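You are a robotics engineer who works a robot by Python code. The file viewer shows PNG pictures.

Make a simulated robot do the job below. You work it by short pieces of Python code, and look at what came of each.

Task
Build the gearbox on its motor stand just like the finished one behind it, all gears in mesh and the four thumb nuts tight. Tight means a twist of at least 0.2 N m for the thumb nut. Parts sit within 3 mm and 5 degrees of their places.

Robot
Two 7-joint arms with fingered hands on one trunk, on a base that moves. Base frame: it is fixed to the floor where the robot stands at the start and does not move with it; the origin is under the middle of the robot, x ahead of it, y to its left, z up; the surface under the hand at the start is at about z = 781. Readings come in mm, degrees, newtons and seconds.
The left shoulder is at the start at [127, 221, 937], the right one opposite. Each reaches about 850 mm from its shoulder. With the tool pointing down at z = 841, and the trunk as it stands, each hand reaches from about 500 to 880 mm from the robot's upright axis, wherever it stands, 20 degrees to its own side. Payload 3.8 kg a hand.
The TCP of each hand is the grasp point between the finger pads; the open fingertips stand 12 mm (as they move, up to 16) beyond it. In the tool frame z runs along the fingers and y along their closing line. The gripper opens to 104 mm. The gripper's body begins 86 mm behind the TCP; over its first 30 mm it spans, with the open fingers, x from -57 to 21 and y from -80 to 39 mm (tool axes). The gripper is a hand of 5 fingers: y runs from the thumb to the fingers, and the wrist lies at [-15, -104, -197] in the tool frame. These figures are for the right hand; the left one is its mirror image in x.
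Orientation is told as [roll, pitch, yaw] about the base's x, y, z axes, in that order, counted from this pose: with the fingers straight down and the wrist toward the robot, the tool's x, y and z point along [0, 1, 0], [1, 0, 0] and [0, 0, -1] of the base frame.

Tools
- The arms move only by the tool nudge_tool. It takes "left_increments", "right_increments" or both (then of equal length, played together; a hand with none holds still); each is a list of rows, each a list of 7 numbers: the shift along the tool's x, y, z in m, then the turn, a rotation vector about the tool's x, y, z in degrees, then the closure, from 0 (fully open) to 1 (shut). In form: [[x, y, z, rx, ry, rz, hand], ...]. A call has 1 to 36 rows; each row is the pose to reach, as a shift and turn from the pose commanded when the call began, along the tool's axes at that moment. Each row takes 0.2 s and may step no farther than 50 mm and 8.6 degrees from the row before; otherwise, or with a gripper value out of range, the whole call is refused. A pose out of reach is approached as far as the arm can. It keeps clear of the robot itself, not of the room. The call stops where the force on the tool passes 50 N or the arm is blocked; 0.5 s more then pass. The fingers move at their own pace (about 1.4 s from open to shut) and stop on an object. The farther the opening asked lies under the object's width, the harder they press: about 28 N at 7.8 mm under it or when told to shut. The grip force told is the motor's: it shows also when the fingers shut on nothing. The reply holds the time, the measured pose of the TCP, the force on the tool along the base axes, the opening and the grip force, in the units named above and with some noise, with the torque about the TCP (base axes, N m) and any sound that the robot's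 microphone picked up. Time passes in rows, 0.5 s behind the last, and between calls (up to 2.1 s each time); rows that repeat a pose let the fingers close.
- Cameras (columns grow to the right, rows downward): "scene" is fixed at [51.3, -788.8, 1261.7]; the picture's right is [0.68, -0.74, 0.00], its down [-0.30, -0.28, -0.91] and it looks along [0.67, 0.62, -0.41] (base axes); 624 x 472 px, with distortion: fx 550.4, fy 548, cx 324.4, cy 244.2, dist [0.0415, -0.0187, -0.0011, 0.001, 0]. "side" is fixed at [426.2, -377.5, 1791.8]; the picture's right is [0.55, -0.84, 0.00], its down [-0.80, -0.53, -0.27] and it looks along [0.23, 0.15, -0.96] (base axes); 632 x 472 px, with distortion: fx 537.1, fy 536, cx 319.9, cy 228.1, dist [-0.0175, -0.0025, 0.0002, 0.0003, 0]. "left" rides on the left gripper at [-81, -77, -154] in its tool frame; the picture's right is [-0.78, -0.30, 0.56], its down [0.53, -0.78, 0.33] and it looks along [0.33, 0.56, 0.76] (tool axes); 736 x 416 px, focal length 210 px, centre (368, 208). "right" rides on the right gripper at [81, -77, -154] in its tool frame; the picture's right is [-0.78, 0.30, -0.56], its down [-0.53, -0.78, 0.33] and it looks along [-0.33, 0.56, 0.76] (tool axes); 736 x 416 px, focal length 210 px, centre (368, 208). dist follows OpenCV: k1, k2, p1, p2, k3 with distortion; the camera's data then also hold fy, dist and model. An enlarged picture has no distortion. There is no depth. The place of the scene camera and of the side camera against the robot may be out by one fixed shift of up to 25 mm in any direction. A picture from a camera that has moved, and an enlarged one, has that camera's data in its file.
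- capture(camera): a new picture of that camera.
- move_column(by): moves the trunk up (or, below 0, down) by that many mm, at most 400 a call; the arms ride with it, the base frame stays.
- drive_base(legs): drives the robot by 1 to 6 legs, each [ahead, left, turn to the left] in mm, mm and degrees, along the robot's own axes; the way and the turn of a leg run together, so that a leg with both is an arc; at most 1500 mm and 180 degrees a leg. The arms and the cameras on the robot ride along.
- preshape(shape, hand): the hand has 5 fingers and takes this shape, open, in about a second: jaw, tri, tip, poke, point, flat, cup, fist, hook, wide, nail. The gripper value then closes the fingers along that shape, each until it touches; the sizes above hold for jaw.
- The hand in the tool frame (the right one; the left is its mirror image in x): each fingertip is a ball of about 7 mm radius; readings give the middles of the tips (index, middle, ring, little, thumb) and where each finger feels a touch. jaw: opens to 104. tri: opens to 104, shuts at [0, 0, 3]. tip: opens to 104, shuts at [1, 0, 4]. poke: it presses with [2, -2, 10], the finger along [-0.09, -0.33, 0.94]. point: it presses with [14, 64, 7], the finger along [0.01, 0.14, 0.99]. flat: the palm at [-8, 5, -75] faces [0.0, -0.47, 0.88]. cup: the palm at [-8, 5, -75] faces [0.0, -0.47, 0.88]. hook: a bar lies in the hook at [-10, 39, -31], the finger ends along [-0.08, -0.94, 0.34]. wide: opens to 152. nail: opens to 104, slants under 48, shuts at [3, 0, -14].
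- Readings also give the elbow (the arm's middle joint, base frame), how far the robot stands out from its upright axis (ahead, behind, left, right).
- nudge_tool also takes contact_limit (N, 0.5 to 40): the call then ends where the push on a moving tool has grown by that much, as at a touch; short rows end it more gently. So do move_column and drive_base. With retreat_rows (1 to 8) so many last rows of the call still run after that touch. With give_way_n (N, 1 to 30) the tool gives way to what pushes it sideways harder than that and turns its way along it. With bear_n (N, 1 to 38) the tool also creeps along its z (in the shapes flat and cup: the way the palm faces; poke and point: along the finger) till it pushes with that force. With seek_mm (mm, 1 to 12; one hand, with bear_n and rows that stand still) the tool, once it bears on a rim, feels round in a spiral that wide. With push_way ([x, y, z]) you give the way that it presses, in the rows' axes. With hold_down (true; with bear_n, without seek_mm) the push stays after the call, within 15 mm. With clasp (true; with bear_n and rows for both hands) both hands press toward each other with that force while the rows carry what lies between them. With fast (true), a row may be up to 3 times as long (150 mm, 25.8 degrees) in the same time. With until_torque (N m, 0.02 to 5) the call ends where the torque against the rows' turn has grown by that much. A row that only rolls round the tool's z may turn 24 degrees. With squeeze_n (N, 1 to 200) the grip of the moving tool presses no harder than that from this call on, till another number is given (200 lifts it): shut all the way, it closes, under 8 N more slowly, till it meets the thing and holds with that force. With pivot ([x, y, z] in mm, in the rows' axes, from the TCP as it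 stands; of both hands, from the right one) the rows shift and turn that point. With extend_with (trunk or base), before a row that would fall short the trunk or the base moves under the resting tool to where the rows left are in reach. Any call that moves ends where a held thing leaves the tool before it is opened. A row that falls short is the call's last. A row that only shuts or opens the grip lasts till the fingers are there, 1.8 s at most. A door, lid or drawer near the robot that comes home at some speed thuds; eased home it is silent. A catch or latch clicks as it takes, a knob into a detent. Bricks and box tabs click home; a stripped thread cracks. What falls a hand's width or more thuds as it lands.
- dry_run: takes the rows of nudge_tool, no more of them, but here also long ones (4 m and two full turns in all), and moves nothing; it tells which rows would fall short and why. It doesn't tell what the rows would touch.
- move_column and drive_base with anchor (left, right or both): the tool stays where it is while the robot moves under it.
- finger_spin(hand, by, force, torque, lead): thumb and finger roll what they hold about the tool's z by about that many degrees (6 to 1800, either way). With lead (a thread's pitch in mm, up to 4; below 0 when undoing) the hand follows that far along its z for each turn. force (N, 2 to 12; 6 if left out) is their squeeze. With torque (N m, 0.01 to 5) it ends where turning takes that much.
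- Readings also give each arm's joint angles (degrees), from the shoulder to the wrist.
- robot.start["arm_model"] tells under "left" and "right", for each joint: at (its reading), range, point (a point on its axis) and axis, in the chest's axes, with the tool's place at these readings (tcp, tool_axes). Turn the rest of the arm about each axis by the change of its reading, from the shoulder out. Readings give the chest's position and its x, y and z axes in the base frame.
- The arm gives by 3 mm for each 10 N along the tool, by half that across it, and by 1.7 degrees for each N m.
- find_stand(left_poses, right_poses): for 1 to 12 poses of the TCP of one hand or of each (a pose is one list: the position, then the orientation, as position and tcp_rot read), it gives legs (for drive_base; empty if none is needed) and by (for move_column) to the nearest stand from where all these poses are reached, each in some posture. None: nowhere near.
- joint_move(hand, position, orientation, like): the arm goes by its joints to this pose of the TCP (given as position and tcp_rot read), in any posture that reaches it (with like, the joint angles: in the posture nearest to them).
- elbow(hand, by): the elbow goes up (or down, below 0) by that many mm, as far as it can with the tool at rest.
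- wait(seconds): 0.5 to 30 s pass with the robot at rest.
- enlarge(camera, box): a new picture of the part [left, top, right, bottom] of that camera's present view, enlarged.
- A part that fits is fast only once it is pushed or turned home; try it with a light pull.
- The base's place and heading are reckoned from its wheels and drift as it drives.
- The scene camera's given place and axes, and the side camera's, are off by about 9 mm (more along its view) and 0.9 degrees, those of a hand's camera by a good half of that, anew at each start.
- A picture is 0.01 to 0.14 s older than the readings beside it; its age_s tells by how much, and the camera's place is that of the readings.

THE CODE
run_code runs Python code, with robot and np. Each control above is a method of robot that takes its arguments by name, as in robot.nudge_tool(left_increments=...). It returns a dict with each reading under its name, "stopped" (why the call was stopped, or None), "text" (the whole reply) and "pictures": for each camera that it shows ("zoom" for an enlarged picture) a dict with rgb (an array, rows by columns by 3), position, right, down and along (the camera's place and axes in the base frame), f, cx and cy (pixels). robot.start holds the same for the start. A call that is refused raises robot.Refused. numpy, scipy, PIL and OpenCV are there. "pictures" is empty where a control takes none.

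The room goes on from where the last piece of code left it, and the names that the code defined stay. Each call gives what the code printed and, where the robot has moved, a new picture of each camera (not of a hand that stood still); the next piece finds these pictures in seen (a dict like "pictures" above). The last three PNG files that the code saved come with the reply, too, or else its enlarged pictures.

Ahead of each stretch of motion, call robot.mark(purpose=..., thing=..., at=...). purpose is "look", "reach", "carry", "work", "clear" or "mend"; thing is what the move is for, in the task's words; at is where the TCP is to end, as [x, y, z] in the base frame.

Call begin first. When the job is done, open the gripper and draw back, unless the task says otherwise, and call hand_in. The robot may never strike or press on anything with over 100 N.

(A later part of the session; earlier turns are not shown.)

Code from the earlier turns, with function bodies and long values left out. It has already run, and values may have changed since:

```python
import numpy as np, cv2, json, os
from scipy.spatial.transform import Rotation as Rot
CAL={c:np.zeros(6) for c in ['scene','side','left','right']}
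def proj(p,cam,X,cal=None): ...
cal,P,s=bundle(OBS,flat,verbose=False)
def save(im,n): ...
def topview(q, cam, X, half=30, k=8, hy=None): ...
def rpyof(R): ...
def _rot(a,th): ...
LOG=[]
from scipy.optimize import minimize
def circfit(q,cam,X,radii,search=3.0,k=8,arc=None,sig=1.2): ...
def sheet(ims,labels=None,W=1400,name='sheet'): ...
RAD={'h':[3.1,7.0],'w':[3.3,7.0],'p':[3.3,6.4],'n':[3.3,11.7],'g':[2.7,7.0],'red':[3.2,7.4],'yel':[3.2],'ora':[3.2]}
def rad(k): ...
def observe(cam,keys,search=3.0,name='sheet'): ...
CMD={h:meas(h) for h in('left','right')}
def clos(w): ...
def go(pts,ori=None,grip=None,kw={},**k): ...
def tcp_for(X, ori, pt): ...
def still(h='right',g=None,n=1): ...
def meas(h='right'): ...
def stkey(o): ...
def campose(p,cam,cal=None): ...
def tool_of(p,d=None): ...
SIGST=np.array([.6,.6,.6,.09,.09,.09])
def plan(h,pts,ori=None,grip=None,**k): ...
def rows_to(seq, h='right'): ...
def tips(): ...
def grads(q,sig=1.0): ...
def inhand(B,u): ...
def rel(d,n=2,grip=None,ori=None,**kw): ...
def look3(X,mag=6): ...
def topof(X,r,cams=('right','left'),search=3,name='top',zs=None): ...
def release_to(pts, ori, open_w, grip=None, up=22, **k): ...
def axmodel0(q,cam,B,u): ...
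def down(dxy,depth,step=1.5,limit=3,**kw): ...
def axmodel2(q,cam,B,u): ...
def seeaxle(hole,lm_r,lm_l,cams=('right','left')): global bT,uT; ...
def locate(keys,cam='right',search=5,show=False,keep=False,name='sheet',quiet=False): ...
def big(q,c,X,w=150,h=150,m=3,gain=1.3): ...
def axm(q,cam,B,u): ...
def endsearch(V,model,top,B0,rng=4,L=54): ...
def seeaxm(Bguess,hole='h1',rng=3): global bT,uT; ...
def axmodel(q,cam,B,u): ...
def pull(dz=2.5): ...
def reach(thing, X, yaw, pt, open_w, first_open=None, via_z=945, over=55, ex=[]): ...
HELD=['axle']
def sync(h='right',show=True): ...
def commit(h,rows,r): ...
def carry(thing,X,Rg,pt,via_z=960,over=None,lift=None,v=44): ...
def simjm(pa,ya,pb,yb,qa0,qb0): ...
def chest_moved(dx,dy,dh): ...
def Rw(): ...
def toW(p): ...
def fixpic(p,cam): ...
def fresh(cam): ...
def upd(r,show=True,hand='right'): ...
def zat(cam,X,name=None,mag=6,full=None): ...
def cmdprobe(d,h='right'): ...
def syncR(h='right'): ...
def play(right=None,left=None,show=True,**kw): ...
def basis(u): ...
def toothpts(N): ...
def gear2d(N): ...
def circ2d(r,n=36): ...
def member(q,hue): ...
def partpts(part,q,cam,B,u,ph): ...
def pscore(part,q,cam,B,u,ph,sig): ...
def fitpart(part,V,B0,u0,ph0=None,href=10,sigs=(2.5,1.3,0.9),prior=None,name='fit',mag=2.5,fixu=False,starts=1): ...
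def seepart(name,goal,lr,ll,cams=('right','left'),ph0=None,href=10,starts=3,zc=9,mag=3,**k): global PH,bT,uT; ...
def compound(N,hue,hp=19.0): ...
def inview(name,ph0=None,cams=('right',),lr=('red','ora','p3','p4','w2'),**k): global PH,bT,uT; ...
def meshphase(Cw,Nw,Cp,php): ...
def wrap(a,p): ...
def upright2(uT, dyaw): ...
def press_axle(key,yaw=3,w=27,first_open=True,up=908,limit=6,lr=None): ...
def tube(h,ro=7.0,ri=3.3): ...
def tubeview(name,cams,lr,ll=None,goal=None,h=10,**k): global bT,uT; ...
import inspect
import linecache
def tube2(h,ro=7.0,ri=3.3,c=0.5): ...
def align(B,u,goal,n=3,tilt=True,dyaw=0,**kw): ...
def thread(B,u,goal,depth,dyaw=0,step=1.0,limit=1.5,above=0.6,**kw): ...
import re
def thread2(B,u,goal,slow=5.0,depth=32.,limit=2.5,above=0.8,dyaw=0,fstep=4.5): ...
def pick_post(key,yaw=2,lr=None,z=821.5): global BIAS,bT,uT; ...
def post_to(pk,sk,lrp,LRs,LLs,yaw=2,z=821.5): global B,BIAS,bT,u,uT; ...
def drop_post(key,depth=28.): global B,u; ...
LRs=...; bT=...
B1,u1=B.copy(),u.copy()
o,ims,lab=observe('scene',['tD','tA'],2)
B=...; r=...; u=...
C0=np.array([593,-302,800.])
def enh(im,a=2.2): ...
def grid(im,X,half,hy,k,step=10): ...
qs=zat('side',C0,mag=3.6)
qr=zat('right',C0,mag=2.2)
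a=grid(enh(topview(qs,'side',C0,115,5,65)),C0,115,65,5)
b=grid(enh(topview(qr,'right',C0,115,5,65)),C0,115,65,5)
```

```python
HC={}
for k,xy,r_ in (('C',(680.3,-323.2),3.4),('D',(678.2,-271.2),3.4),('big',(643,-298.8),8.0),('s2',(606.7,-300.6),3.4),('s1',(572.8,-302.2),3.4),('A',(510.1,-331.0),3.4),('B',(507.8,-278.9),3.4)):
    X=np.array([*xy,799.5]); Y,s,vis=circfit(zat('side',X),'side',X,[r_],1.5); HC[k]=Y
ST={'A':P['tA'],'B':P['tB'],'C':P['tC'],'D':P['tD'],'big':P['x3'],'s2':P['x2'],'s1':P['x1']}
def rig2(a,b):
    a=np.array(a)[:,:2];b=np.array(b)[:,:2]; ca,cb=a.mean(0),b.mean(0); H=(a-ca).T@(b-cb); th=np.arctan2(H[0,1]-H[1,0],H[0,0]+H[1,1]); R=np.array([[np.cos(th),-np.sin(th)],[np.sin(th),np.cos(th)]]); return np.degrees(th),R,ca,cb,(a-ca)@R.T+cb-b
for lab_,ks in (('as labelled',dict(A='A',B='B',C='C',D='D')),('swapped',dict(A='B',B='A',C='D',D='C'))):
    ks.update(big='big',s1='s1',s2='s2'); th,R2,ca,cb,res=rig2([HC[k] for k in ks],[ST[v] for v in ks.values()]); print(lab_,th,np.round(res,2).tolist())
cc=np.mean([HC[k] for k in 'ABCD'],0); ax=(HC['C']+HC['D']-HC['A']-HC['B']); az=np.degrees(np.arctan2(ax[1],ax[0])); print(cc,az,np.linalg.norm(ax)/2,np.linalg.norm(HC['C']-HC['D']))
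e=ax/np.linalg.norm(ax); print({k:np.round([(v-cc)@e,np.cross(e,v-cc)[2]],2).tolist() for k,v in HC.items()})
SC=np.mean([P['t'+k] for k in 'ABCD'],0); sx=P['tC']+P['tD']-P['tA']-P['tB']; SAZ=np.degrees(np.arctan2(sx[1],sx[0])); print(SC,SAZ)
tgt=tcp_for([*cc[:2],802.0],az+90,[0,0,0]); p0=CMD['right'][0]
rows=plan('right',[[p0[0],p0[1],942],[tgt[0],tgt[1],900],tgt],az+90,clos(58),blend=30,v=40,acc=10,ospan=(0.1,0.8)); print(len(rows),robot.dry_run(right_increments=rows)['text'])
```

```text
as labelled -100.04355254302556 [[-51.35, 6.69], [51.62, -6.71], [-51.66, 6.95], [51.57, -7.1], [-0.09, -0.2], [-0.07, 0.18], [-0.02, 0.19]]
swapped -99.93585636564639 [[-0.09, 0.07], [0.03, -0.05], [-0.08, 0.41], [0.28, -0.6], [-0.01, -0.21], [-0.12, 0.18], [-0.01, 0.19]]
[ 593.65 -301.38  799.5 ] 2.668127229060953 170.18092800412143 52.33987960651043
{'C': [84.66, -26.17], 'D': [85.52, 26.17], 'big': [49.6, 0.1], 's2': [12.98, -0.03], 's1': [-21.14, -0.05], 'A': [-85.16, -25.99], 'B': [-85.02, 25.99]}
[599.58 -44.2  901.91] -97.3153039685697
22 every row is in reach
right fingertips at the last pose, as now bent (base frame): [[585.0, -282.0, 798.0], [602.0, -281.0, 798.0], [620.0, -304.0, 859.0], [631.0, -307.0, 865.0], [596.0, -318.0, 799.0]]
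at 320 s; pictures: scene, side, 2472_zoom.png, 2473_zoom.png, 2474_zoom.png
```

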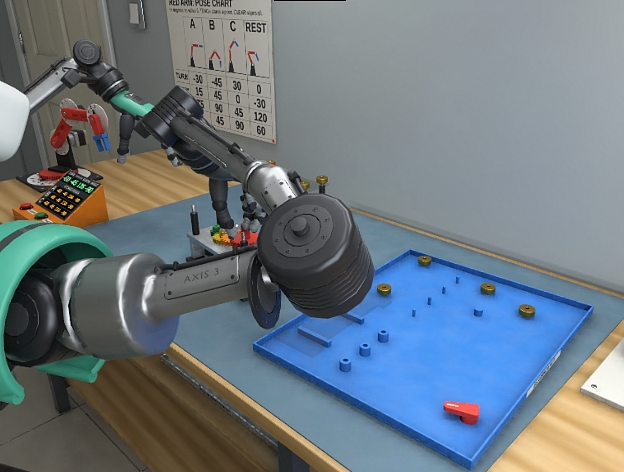

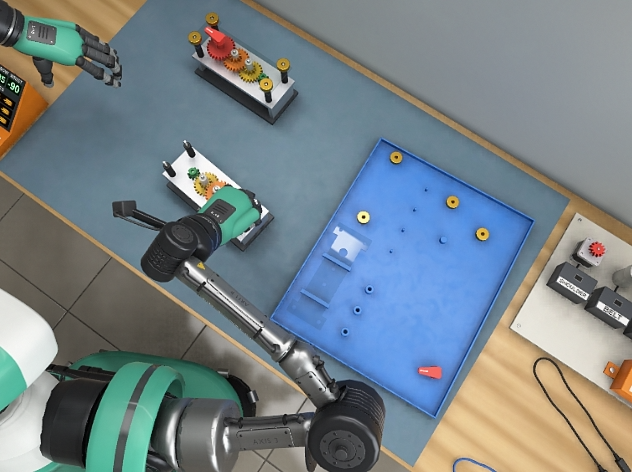

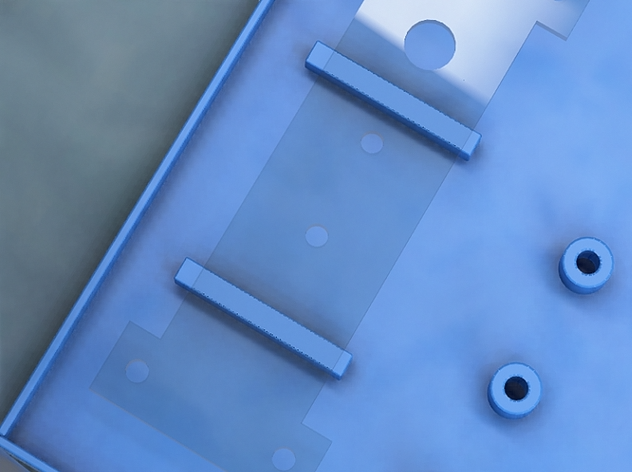

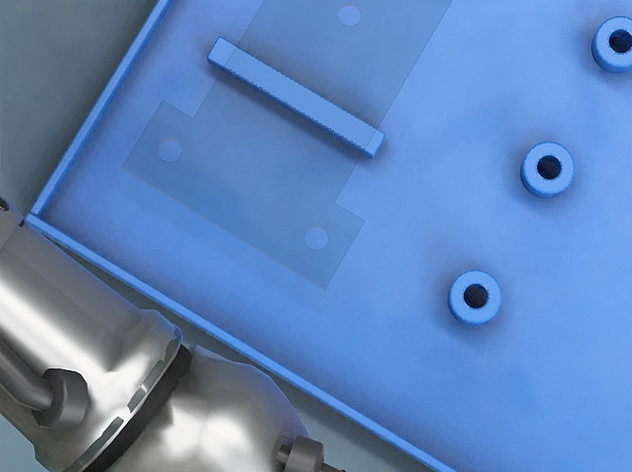

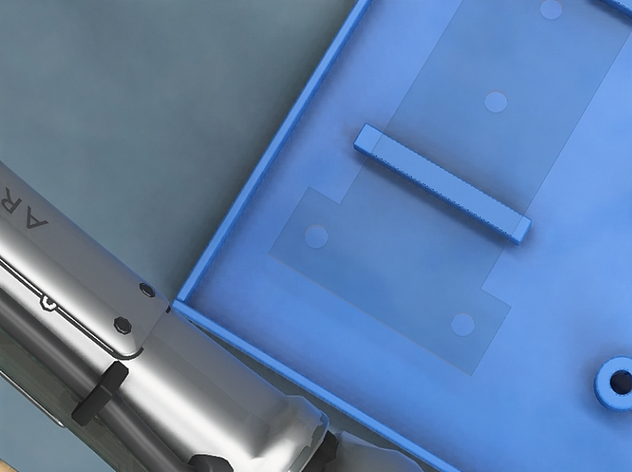

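```python
CC=np.array([*cc[:2],798.5]); CAZ=az; e_=np.array([np.cos(np.radians(az)),np.sin(np.radians(az)),0])
tgt=tcp_for(CC-0.9*e_,az+90,[0,0,3.6])-np.array([0.8,-0.2,0.2]); p0=CMD['right'][0]
rows=plan('right',[[p0[0],p0[1],945],[tgt[0],tgt[1],905],tgt],az+90,clos(60),blend=30,v=40,acc=10,ospan=(0.1,0.75),gspan=(.2,.7))
d=robot.dry_run(right_increments=rows)['text']; print(len(rows),d[:60])
if d.startswith('every'):
    robot.mark(purpose='reach',thing='clear cover',at=tgt.tolist()); HELD[0]='clear cover'
    r=play(right=rows); tips(); print(r['right_elbow'],r['right_joint angles'])
    locate(['tA','tB','tC','tD','n2','n1','m_nR1','m_nR2'],show=True); pt,Rt=meas(); print('centre in tool',Rt.T@(CC-pt))
```

```text
23 every row is in reach
right fingertips at the last pose, as 
t=325.0 stop:  | pos [591.7, -300.3, 802.0] rot [0.0, -0.1, np.float64(92.61)] F [-0.1, -0.1, -1.0] M [-0.01, 0.02, 0.01] w 59.5 gf 0.1
tips [[9.5, 37.3, 4.5], [-8.5, 37.7, 4.8], [-0.1, -38.7, 2.7]] []
[328.6, -482.7, 853.8] [-0.8, 68.3, 51.5, 104.3, 110.7, -101.4, -58.7]
right corr [0.73 3.08 0.13 0.02 0.08 0.01] n 7 dropped ['n1'] rms 0.85 | true [1095.26  -55.62 1756.33] [ 0.06 -0.17 92.6 ] minus cmd [503.32 245.6  954.43]
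centre in tool [ 511.27 -225.61  957.68]
at 325 s; pictures: scene, right, side, sheet.png
```

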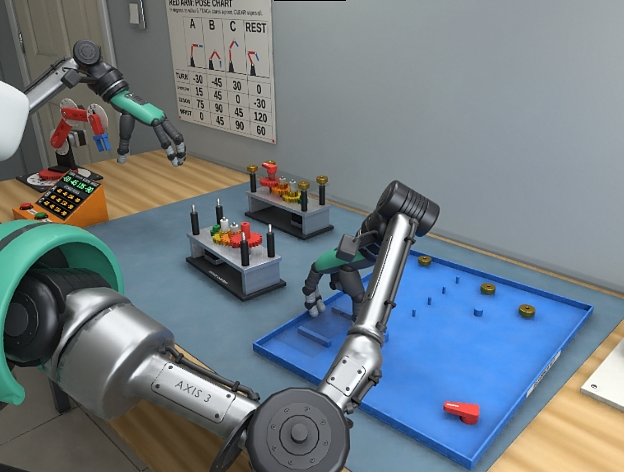

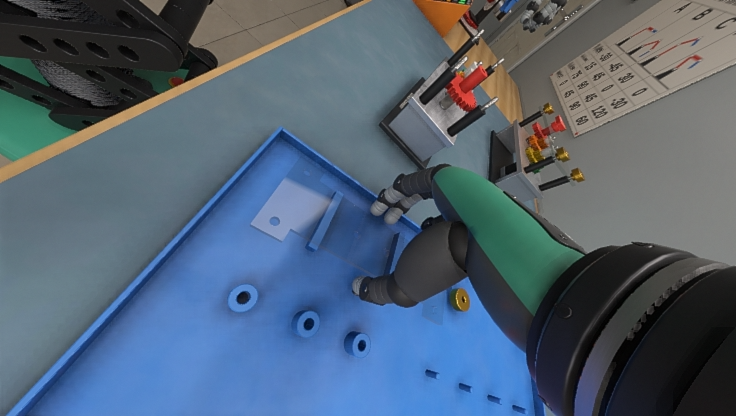

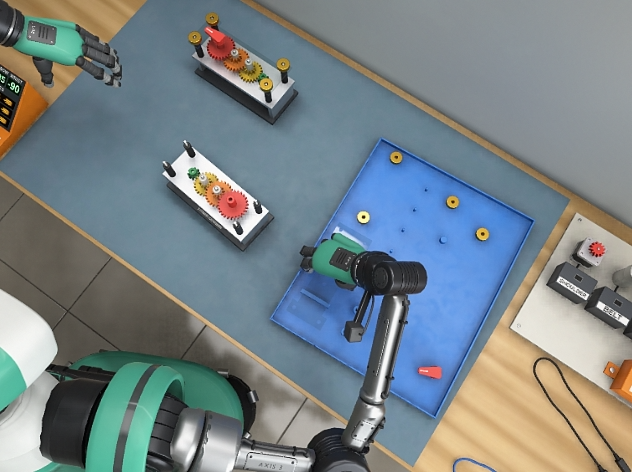

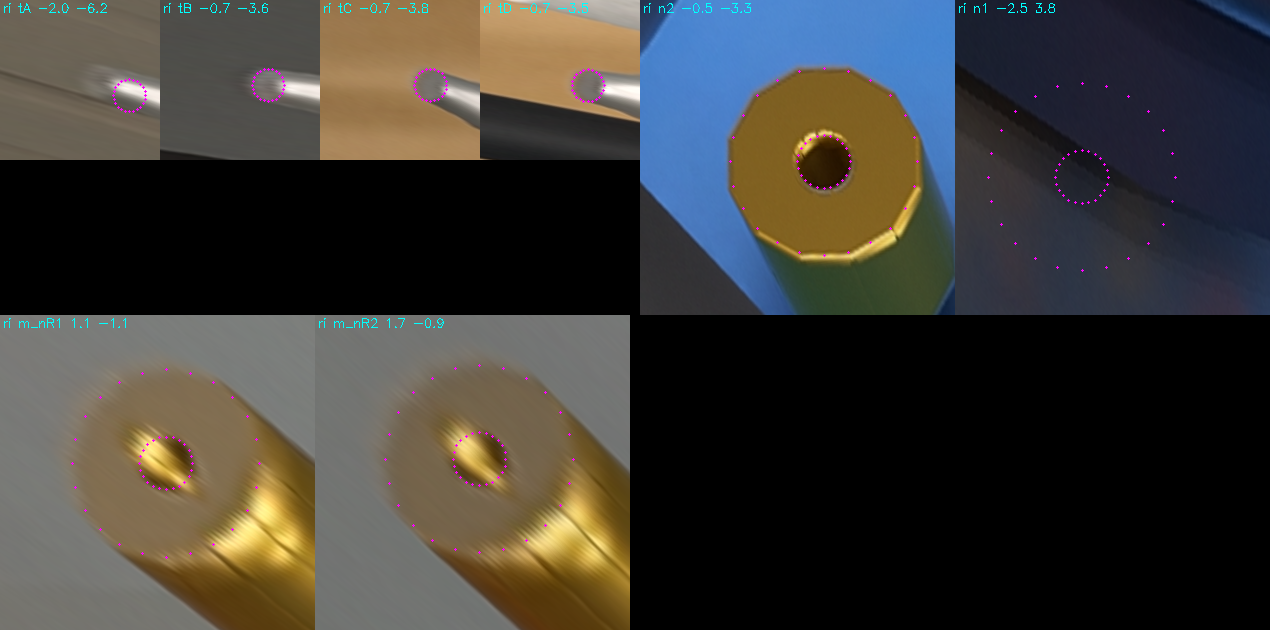

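```python
COV0=CC.copy()
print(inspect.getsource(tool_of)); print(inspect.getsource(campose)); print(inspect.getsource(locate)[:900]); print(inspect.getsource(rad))
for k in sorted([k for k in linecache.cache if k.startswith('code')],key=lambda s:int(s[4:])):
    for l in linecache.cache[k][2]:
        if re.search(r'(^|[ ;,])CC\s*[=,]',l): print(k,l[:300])
import types
G=globals(); used=set()
for n,f in list(G.items()):
    if isinstance(f,types.FunctionType) and f.__globals__ is G:
        def names(c):
            s=set(c.co_names)
            for k in c.co_consts:
                if isinstance(k,types.CodeType): s|=names(k)
            return s
        used|={x for x in names(f.__code__) if x in G and not callable(G[x]) and not isinstance(G[x],types.ModuleType)}
print(sorted(used))
```

```text
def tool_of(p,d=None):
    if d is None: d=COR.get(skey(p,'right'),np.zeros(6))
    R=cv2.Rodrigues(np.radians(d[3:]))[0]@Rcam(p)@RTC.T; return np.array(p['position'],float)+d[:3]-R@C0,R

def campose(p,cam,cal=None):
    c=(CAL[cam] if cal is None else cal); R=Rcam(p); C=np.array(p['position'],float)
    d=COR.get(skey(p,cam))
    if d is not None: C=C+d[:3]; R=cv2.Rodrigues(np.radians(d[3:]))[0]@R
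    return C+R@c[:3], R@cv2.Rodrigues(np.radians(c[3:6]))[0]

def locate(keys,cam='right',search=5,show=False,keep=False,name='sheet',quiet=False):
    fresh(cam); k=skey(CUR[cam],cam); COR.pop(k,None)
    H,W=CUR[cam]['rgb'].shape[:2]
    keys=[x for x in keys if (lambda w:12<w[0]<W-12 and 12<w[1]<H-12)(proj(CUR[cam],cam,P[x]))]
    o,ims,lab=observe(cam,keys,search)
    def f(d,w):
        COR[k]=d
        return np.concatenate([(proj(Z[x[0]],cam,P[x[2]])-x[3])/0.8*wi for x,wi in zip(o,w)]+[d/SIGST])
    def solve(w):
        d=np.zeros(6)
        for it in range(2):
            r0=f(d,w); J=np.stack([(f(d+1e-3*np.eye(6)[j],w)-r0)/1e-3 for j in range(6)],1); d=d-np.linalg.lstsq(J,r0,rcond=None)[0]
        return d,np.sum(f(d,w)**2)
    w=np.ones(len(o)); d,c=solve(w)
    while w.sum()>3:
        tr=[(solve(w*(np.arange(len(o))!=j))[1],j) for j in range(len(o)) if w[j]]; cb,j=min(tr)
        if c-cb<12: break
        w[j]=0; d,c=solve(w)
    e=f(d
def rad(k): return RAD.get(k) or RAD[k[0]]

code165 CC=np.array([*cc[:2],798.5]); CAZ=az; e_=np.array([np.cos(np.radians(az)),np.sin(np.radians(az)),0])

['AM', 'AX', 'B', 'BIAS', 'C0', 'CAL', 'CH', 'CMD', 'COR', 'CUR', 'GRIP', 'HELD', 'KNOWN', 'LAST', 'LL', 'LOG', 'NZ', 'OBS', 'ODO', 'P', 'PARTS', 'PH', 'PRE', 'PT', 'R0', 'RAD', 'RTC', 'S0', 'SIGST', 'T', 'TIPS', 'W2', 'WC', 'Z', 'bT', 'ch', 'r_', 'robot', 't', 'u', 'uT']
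at 325 s; pictures: none, as the robot has not moved
```

```python
C0=np.array([80.7,-77.3,-154.3]); print(RAD, SIGST, CAL['right'])
def cover_model():
    pts=[(-97,-36),(-73,-36),(-73,-25),(73,-25),(73,-36),(97,-36),(97,36),(73,36),(73,25),(-73,25),(-73,36),(-97,36)]; O=[]
    for a,b in zip(pts,pts[1:]+pts[:1]):
        a=np.array(a,float);b=np.array(b,float); L=np.linalg.norm(b-a); t=(b-a)/L; n=np.array([t[1],-t[0]])
        for s in np.arange(1.,L-.5,2.0): O.append([*(a+t*s),*n])
    H=[]
    for x,y,r_ in((85,26,3.4),(85,-26,3.4),(-85,26,3.4),(-85,-26,3.4),(49.3,0,8.),(13.1,0,3.4),(-20.9,0,3.4)):
        c=circ2d(r_,16 if r_<5 else 28); c[:,:2]+=[x,y]; c[:,2:]*=-1; H.append(c)
    return np.array(O),np.vstack(H)
CVO,CVH=cover_model()
def cover_pts(q,cam,Cm,Rm,holes=True):
    # silhouette of a 5 mm plate: the lower edge where the wall faces the camera, else the upper one
    O=np.vstack([CVO,CVH]) if holes else CVO; v=Rm.T@(campose(q,cam)[0]-Cm); face=((v[:2]-O[:,:2])*O[:,2:]).sum(1)>0
    A=np.c_[O[:,:2],np.where(face,-2.5,2.5)]; N=np.c_[O[:,2:],np.zeros(len(O))]
    return Cm+A@Rm.T,N@Rm.T
def escore(q,cam,A,Nn,sig,cap=4.):
    uv=proj(q,cam,np.vstack([A,A+.3*Nn])); a,b=uv[:len(A)],uv[len(A):]; nn=b-a; nn/=np.linalg.norm(nn,axis=1)[:,None]+1e-9
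    gx,gy=grads(q,sig); ok=(a[:,0]>0)&(a[:,1]>0)&(a[:,0]<gx.shape[1]-1)&(a[:,1]<gx.shape[0]-1); a=a[ok]; nn=nn[ok]
    x0=a[:,0].astype(int); y0=a[:,1].astype(int); fx=(a[:,0]-x0)[:,None]; fy=(a[:,1]-y0)[:,None]
    def bil(G_): return G_[y0,x0]*(1-fx)*(1-fy)+G_[y0,x0+1]*fx*(1-fy)+G_[y0+1,x0]*(1-fx)*fy+G_[y0+1,x0+1]*fx*fy
    v=np.linalg.norm(bil(gx)*nn[:,:1]+bil(gy)*nn[:,1:],axis=1); return (np.sqrt(np.minimum(v,cap/sig**.5)+.1)-0.8).sum()
def drawcov(q,cam,Cm,Rm,mag=1.0,gain=1.0):
    A,_=cover_pts(q,cam,Cm,Rm); im=np.ascontiguousarray(np.clip(cv2.resize(q['rgb'],None,fx=mag,fy=mag,interpolation=cv2.INTER_CUBIC)*gain,0,255).astype(np.uint8))
    for w in proj(q,cam,A): cv2.circle(im,(int(round((w[0]+.5)*mag-.5)),int(round((w[1]+.5)*mag-.5))),1 if mag>1.2 else 0,(255,0,255),-1)
    return im
def Rz(a): return _rot([0,0,1],np.radians(a))
def fitcover(V,Cm,Rm,free=(0,1,2,3,4,5),sigs=(3,1.6,1.0),starts=1,name='cov',mag=1.0,sd=None):
    def un(x):
        y=np.zeros(6); y[list(free)]=x; return Cm+y[:3],Rot.from_rotvec(y[3:]/[40,85,85]@Rm.T).as_matrix()@Rm,y
    def f(x,sg):
        C_,R_,y=un(x); return -sum(escore(q,c,*cover_pts(q,c,C_,R_),sg) for q,c in V)+(0 if sd is None else np.sum((y/sd)**2))
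    rng=np.random.default_rng(0); res=[]
    for st in range(starts):
        x=rng.normal(0,1.0,len(free))*(st>0)
        for sg in sigs:
            s=minimize(f,x,args=(sg,),method='Nelder-Mead',options=dict(xatol=.02,fatol=.02,maxfev=400,initial_simplex=np.vstack([x,x+np.eye(len(x))*.3*sg]))); x=s.x
        res.append((s.fun,st,x))
    res.sort(key=lambda t:t[0]); C_,R_,y=un(res[0][2]); print('scores',[round(-t[0],1) for t in res],'moved',y)
    sheet([drawcov(q,c,C_,R_,mag) for q,c in V],name=name,W=1500); return C_,R_
fresh('scene'); fresh('side')
locate(['tB','tC','tD','n2'],show=False); pt,Rt=meas(); print('centre in tool',Rt.T@(COV0-pt))
V=[(zat('right',COV0-55*e_,mag=3.5),'right')]
C1,R1=fitcover(V,COV0,Rz(CAZ),free=(0,1),starts=3,mag=1.6); print('by the hand camera',Rt.T@(C1-pt))
V=[(zat('side',COV0-45*e_),'side'),(zat('side',COV0+60*e_),'side'),(zat('scene',COV0,mag=4.5),'scene')]
C2,R2_=fitcover(V,COV0,Rz(CAZ),free=(0,1,2,5),starts=2,name='cov2')
```

```text
{'h': [3.15, 7.0], 'w': [3.3, 7.0], 'p': [3.3, 6.4], 'n': [3.3, 11.7], 'g': [2.7, 7.0], 'red': [3.2, 7.4], 'yel': [3.2], 'ora': [3.2], 'a': [2.1], 't': [2.0], 'mt': [1.6], 'm_nR1': [3.3, 11.7], 'm_nR2': [3.3, 11.7], 'm_nL1': [3.3, 11.7], 'm_nL2': [3.3, 11.7], 'x': [1.9]} [0.6  0.6  0.6  0.09 0.09 0.09] [-6.62  2.14 -4.96  0.2  -0.31  0.17]
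right corr [-0.07  1.54  0.47 -0.02 -0.03 -0.03] n 3 dropped ['n2'] rms 1.07 | true [ 592.13 -302.23  802.3 ] [-0.05 -0.13 92.56] minus cmd [ 0.19 -1.01  0.4 ]
centre in tool [-1.55  0.78  3.81]
scores [np.float64(245.9), np.float64(179.9), np.float64(179.9)] moved [-0.61 -1.67  0.    0.    0.    0.  ]
by the hand camera [-0.86 -0.87  3.8 ]
scores [np.float64(746.6), np.float64(746.6)] moved [ 0.07  0.03  0.14  0.    0.   -0.08]
at 325 s; pictures: cov.png, cov2.png
```

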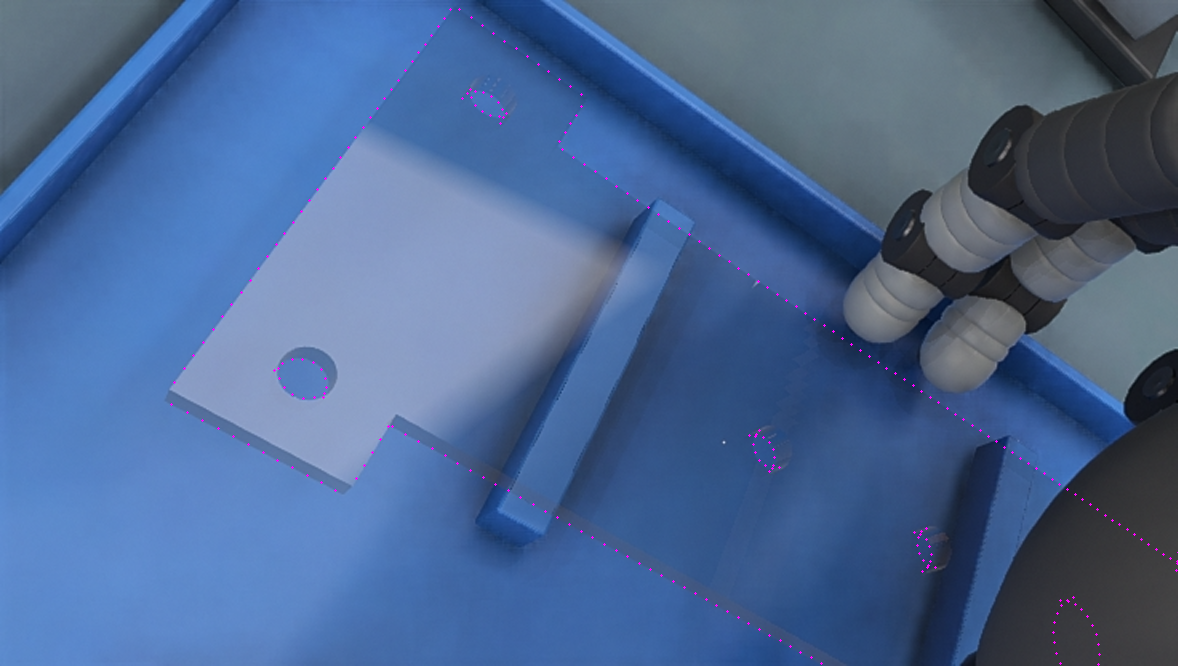

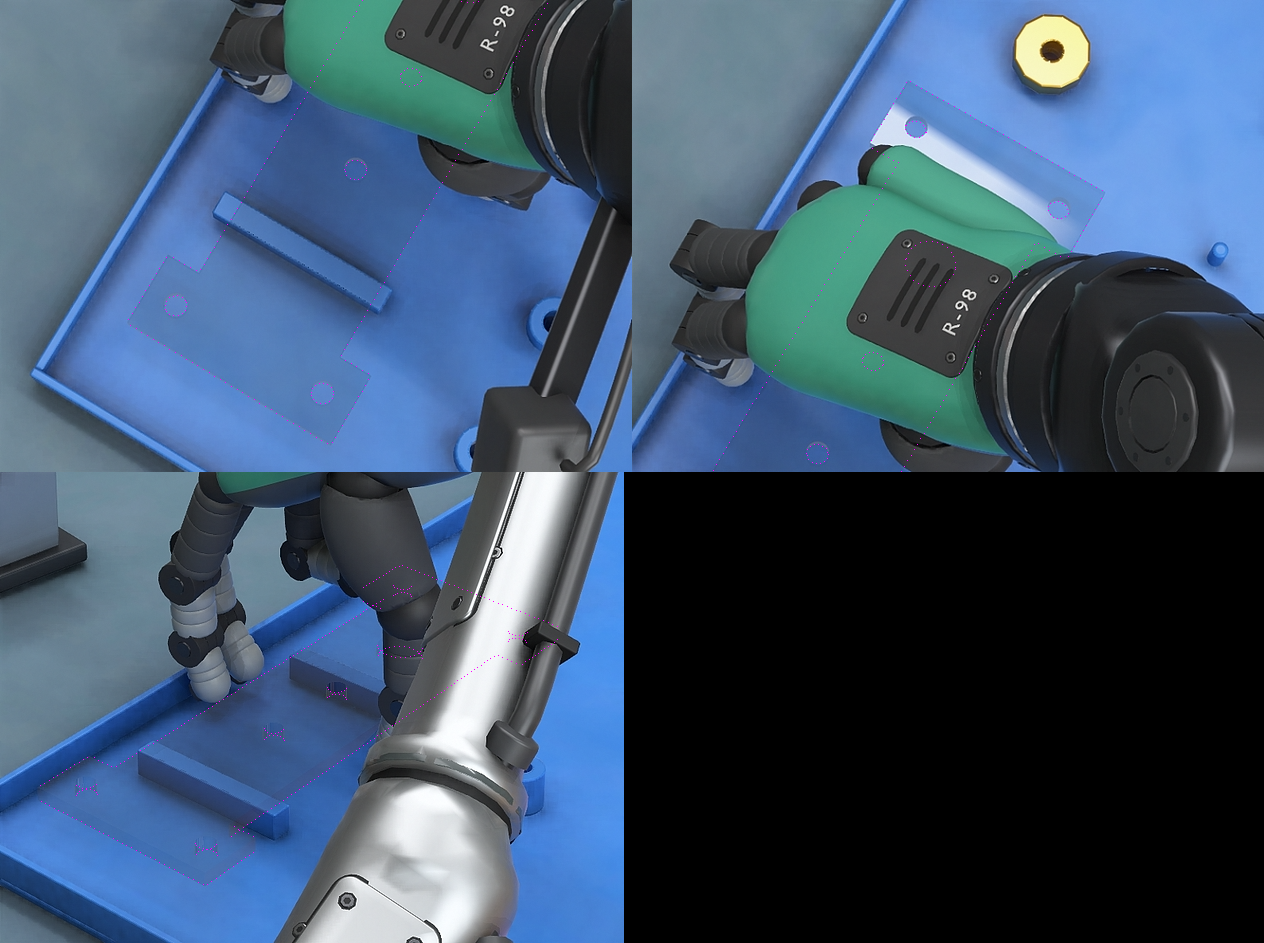

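```python
r=play(right=still(g=1.0),squeeze_n=12); tips()
robot.mark(purpose='carry',thing='clear cover',at=[600,-44,912])
r=go([CMD['right'][0]+[0,0,10]],v=6,acc=4); tips()
fresh('scene'); fresh('side')
Cg=COV0+[0,0,10]
V=[(zat('side',Cg-45*e_),'side'),(zat('side',Cg+60*e_),'side'),(zat('scene',Cg-30*e_),'scene')]
C2,R2_=fitcover(V,Cg,Rz(CAZ),starts=3,name='cov2'); print(C2,Rot.from_matrix(R2_).as_euler('xyz',degrees=True))
fresh('right'); pt,Rt=meas()
V=[(zat('right',Cg-55*e_,mag=3.5),'right')]
C1,R1=fitcover(V,Cg+[-1,-2,0],R2_,starts=3,mag=1.6); print('by the hand camera',Rt.T@(C1-pt),Rot.from_matrix(R1).as_euler('xyz',degrees=True))
```

```text
t=326.2 stop:  | pos [591.8, -300.4, 802.1] rot [-0.1, -0.1, np.float64(92.61)] F [-0.2, -0.1, 0.3] M [0.02, 0.02, 0.01] w 44.1 gf 12.4
tips [[9.4, 29.0, 4.0], [-8.9, 29.2, 4.2], [-0.2, -30.9, 3.2]] ['right_mean force: [-0.17, 0.23, 0.05]', 'right_touch: [[8.7, 24.0, 4.1], [-8.8, 24.0, 4.1], -, -, [0.6, -25.7, 2.9]]']
t=327.5 stop:  | pos [592.3, -300.8, 812.3] rot [0.0, -0.2, np.float64(92.71)] F [-0.1, -0.7, -0.3] M [-0.01, -0.01, 0.0] w 42.0 gf 12.2
tips [[8.3, 28.7, 4.2], [-8.2, 29.4, 3.7], [-0.2, -30.9, 3.2]] ['right_touch: [[8.8, 23.7, 4.3], [-7.3, 24.1, 4.0], -, -, [0.1, -25.8, 3.3]]']
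scores [np.float64(685.7), np.float64(685.7), np.float64(685.4)] moved [-0.12 -0.69 -0.67 -0.22 -0.53 -0.31]
[ 593.53 -302.07  807.83] [-0.31 -0.35  2.46]
scores [np.float64(261.3), np.float64(261.3), np.float64(260.1)] moved [ 1.22  0.04 -0.7   0.24 -0.57  0.  ]
by the hand camera [-0.95 -1.5   3.9 ] [ 0.03 -0.74  2.46]
at 328 s; pictures: scene, right, side, cov2.png, cov.png
```

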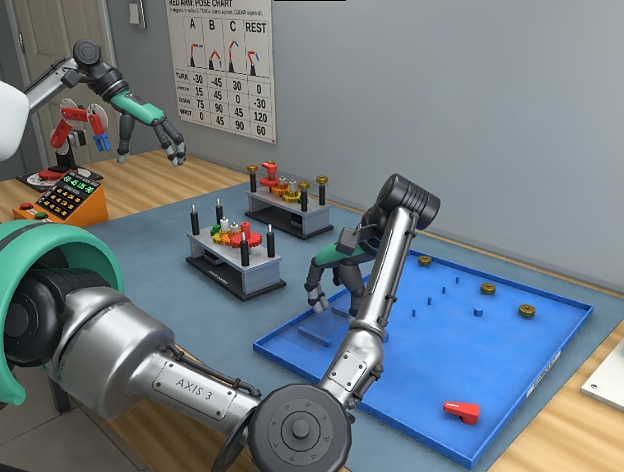

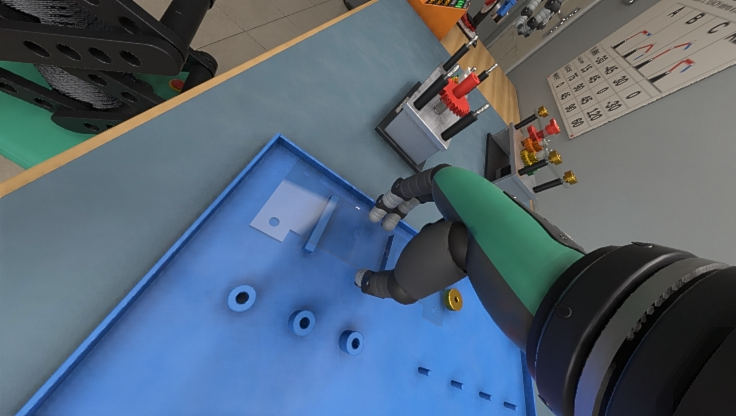

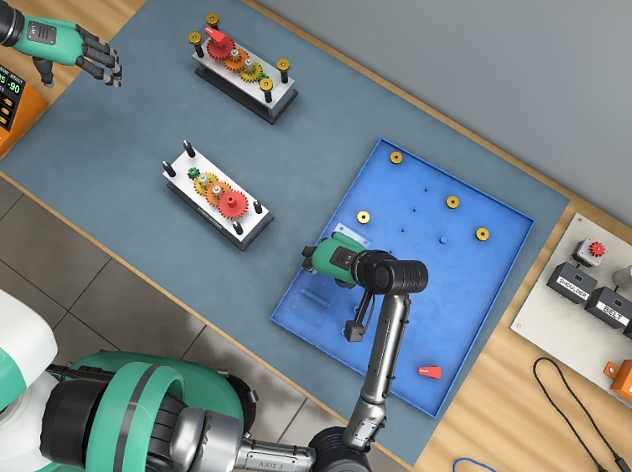

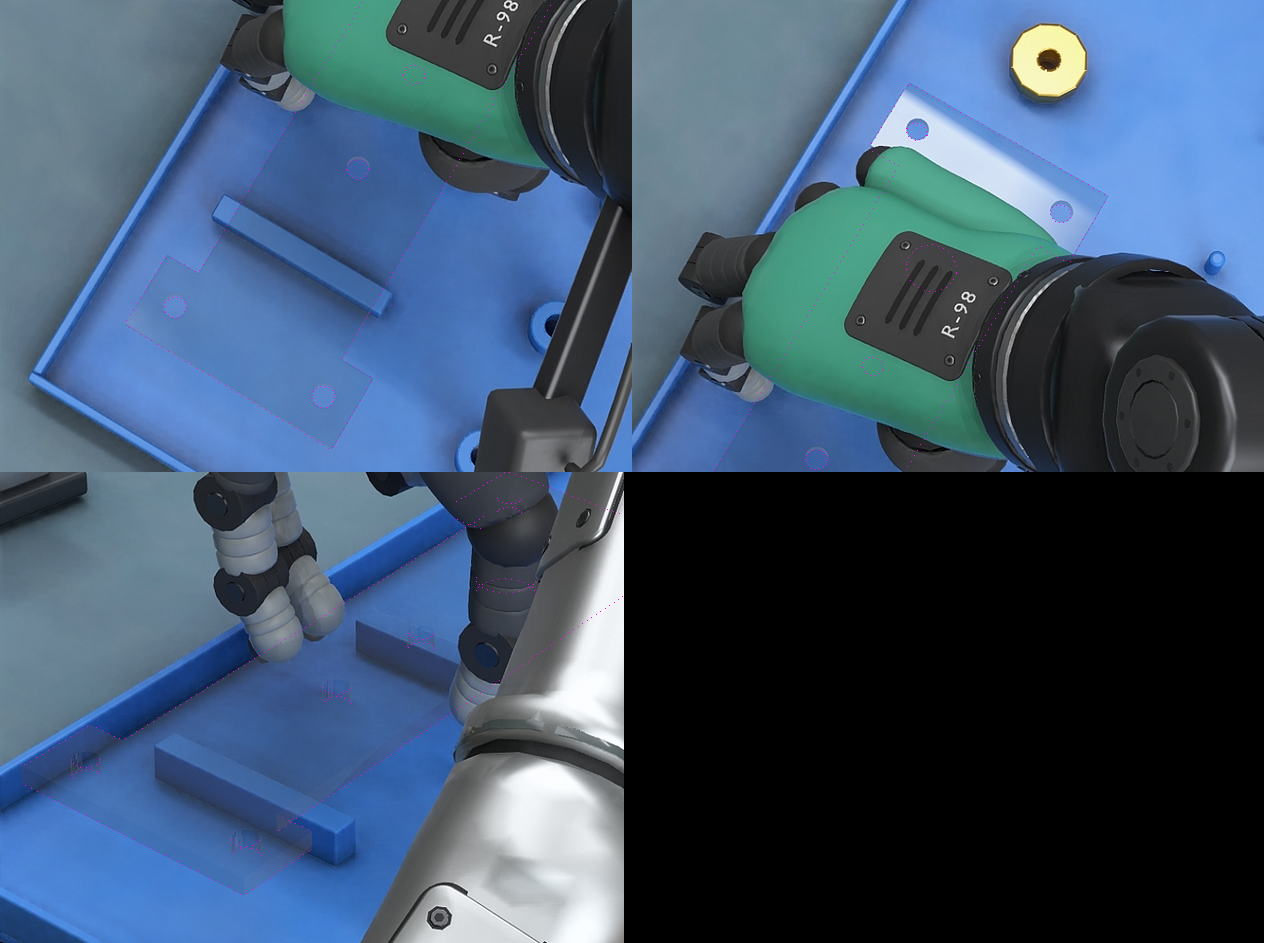

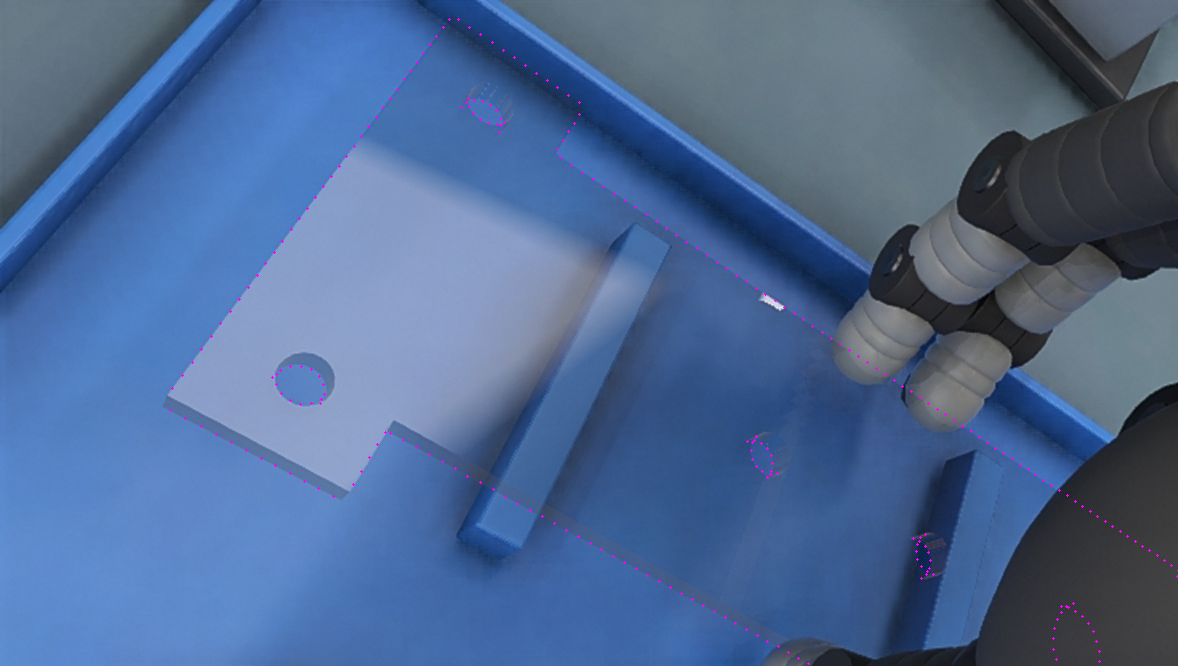

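```python
cT=np.array([-0.9,-1.2,3.9]); Rcov=Rot.from_euler('xyz',[-0.15,-0.45,2.46],degrees=True).as_matrix(); RcT=CMD['right'][1].T@Rcov
Rg=Rz(SAZ)@RcT.T; print(rpyof(Rg))
BIAS=np.array([1.0,0.0,0.1]); tgt=tcp_for([*SC[:2],901.9+5+2.5],Rg,cT)-BIAS; p0=CMD['right'][0]
rows=plan('right',[[p0[0],p0[1],940],[tgt[0],tgt[1],942],tgt],Rg,blend=30,v=26,acc=6,ospan=(0.18,0.9),wmax=6.5)
d=robot.dry_run(right_increments=rows)['text']; print(len(rows),d[:60])
def seecover(lr=('m_nR1','m_nR2','m_nL2','tD','tA','tB'),starts=3,cams=('right','left','side'),guess=None):
    global cT,RcT
    locate(list(lr),search=3); locate(['n1','m_nR1','m_nR2','tA','tB'],cam='left',search=3,quiet=True); fresh('side'); fresh('scene')
    pt,Rt=meas(); Cg,Rg_=guess or (pt+Rt@cT,Rt@RcT); ex=Rg_[:,0]; V=[]
    if 'right' in cams: V+=[(zat('right',Cg-60*ex,mag=3.5),'right'),(zat('right',Cg+70*ex,mag=6),'right')]
    if 'left' in cams: V+=[(zat('left',Cg-60*ex,mag=5),'left'),(zat('left',Cg+40*ex,mag=6),'left')]
    if 'side' in cams: V+=[(zat('side',Cg+70*ex),'side'),(zat('side',Cg-70*ex),'side')]
    C_,R_=fitcover(V,Cg,Rg_,starts=starts,sd=np.array([2,2,1.5,1,2,2.]))
    cT=Rt.T@(C_-pt); RcT=Rt.T@R_; eu=Rot.from_matrix(Rz(-SAZ)@R_).as_euler('xyz',degrees=True)
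    print('centre minus goal',C_-[*SC[:2],904.4],'roll pitch yaw',eu,'tool',cT)
    for k,h in (('A',(-85,26)),('B',(-85,-26)),('C',(85,26)),('D',(85,-26))): print('  ',k,C_+R_@[*h,-2.5]-P['t'+k],end='')
    print(); return C_,R_,V
if d.startswith('every'):
    r=play(right=rows); tips(); Cv,Rv,V=seecover()
```

```text
[ 0.45 -0.15 -7.11]
26 every row is in reach
right fingertips at the last pose, as 
t=333.2 stop:  | pos [600.8, -43.6, 912.9] rot [0.5, 0.2, np.float64(-6.99)] F [0.5, -0.1, -0.8] M [0.02, 0.0, -0.01] w 43.3 gf 12.0
tips [[9.1, 27.4, 3.7], [-9.4, 27.9, 2.7], [1.5, -31.8, 3.1]] ['right_touch: [[8.5, 23.9, 4.0], [-9.3, 24.4, 3.1], -, -, [1.0, -26.1, 2.2]]']
right corr [-0.02  0.35  0.6  -0.01  0.02 -0.03] n 5 dropped [] rms 0.24 | true [600.72 -43.81 912.92] [ 0.51  0.05 -7.01] minus cmd [ 0.86 -0.33 -0.29]
scores [np.float64(1014.5), np.float64(1013.6), np.float64(1013.1)] moved [-0.78  0.32  0.77 -0.24  0.16 -0.81]
centre minus goal [-0.94  0.    5.38] roll pitch yaw [-0.54  0.17 -0.46] tool [-0.67 -2.02  3.13]
   A [-0.25 -0.34  5.39]   B [-0.34  0.09  5.87]   C [-1.58 -0.13  4.83]   D [-1.66  0.42  5.41]
at 333 s; pictures: scene, right, side, cov.png
```

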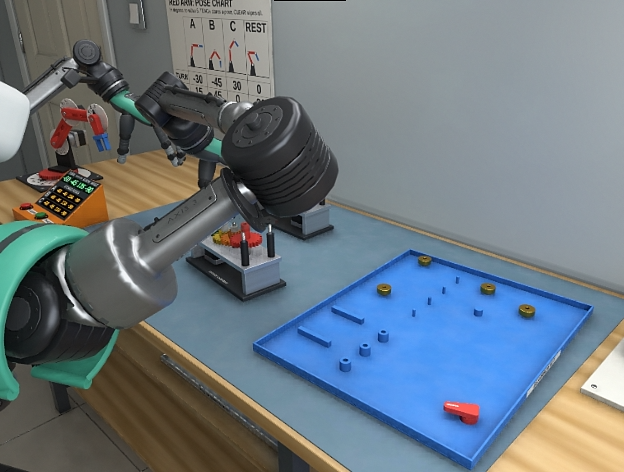

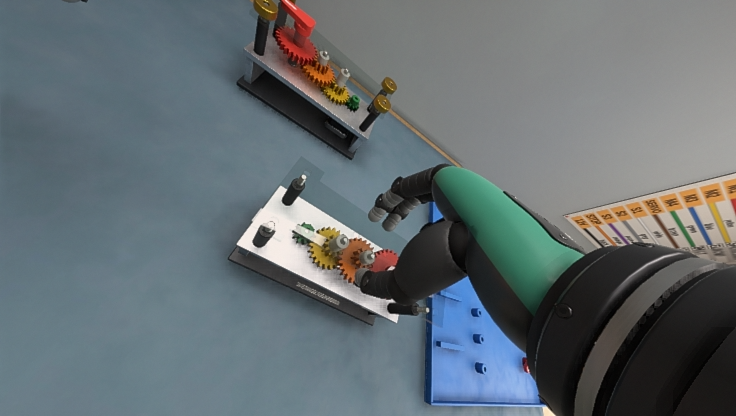

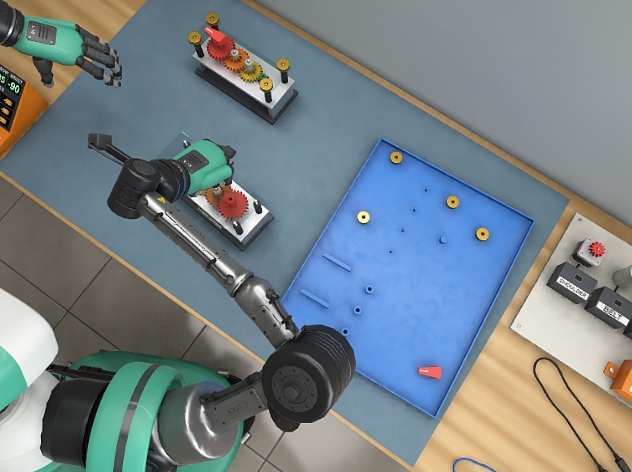

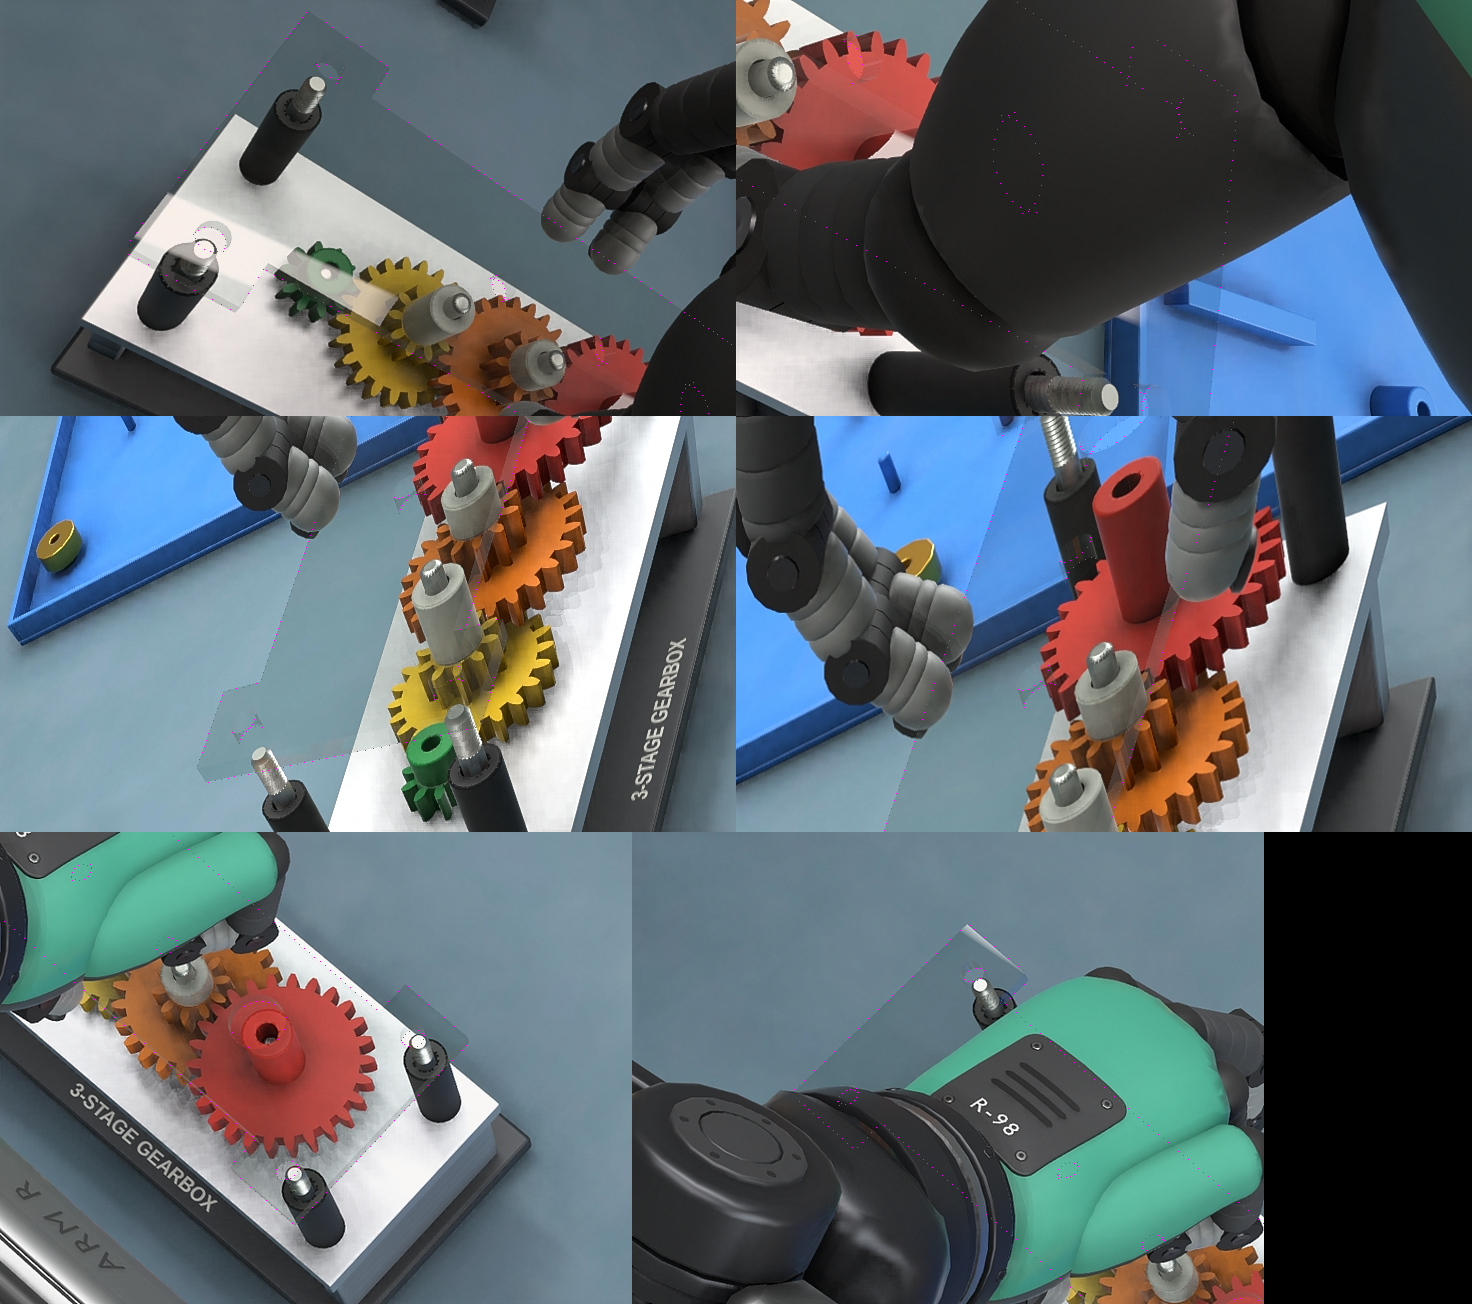

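```python
def cover_rows(C_,R_,zb,n=3,tilt=1.0):
    pt,Rt=meas(); p0,Rc=CMD['right']; rv=Rot.from_matrix(Rz(SAZ)@R_.T).as_rotvec()*[tilt,tilt,1]; G=np.array([*SC[:2],zb+2.5]); seq=[]
    for i in range(n):
        t=(i+1)/n; dR=Rot.from_rotvec(rv*t).as_matrix(); b=C_+(G-C_)*t; seq.append((p0+(b-dR@(C_-pt))-pt,dR@Rc,1.0))
    return seq
r=play(right=rows_to(cover_rows(Cv,Rv,901.9+1.5)),contact_limit=2); tips()
Cv,Rv,V=seecover(starts=2)
```

```text
t=334.2 stop:  | pos [601.7, -43.6, 908.9] rot [0.6, -0.7, np.float64(-6.49)] F [0.8, -0.1, -0.7] M [0.0, -0.01, 0.06] w 43.4 gf 11.9
tips [[9.1, 27.4, 3.7], [-9.4, 27.9, 2.7], [-0.1, -32.1, 3.3]] ['right_touch: [[8.9, 24.3, 3.4], [-9.1, 24.9, 3.4], -, -, [0.0, -26.3, 2.8]]']
right corr [-0.69  0.04 -0.7   0.02 -0.05 -0.02] n 5 dropped [] rms 0.33 | true [601.85 -43.87 909.91] [ 0.61 -0.55 -6.53] minus cmd [ 1.08 -0.41  0.56]
scores [np.float64(1056.2), np.float64(1056.1)] moved [-0.14 -0.68 -0.21  0.33  0.04  1.66]
centre minus goal [ 0.09 -0.75  2.14] roll pitch yaw [0.54 0.3  1.15] tool [-1.36 -2.08  3.33]
   A [-1.45 -0.08  2.83]   B [-1.72 -1.09  2.33]   C [ 1.95 -0.45  1.89]   D [ 1.69 -1.34  1.49]
at 334 s; pictures: scene, right, side, cov.png
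```

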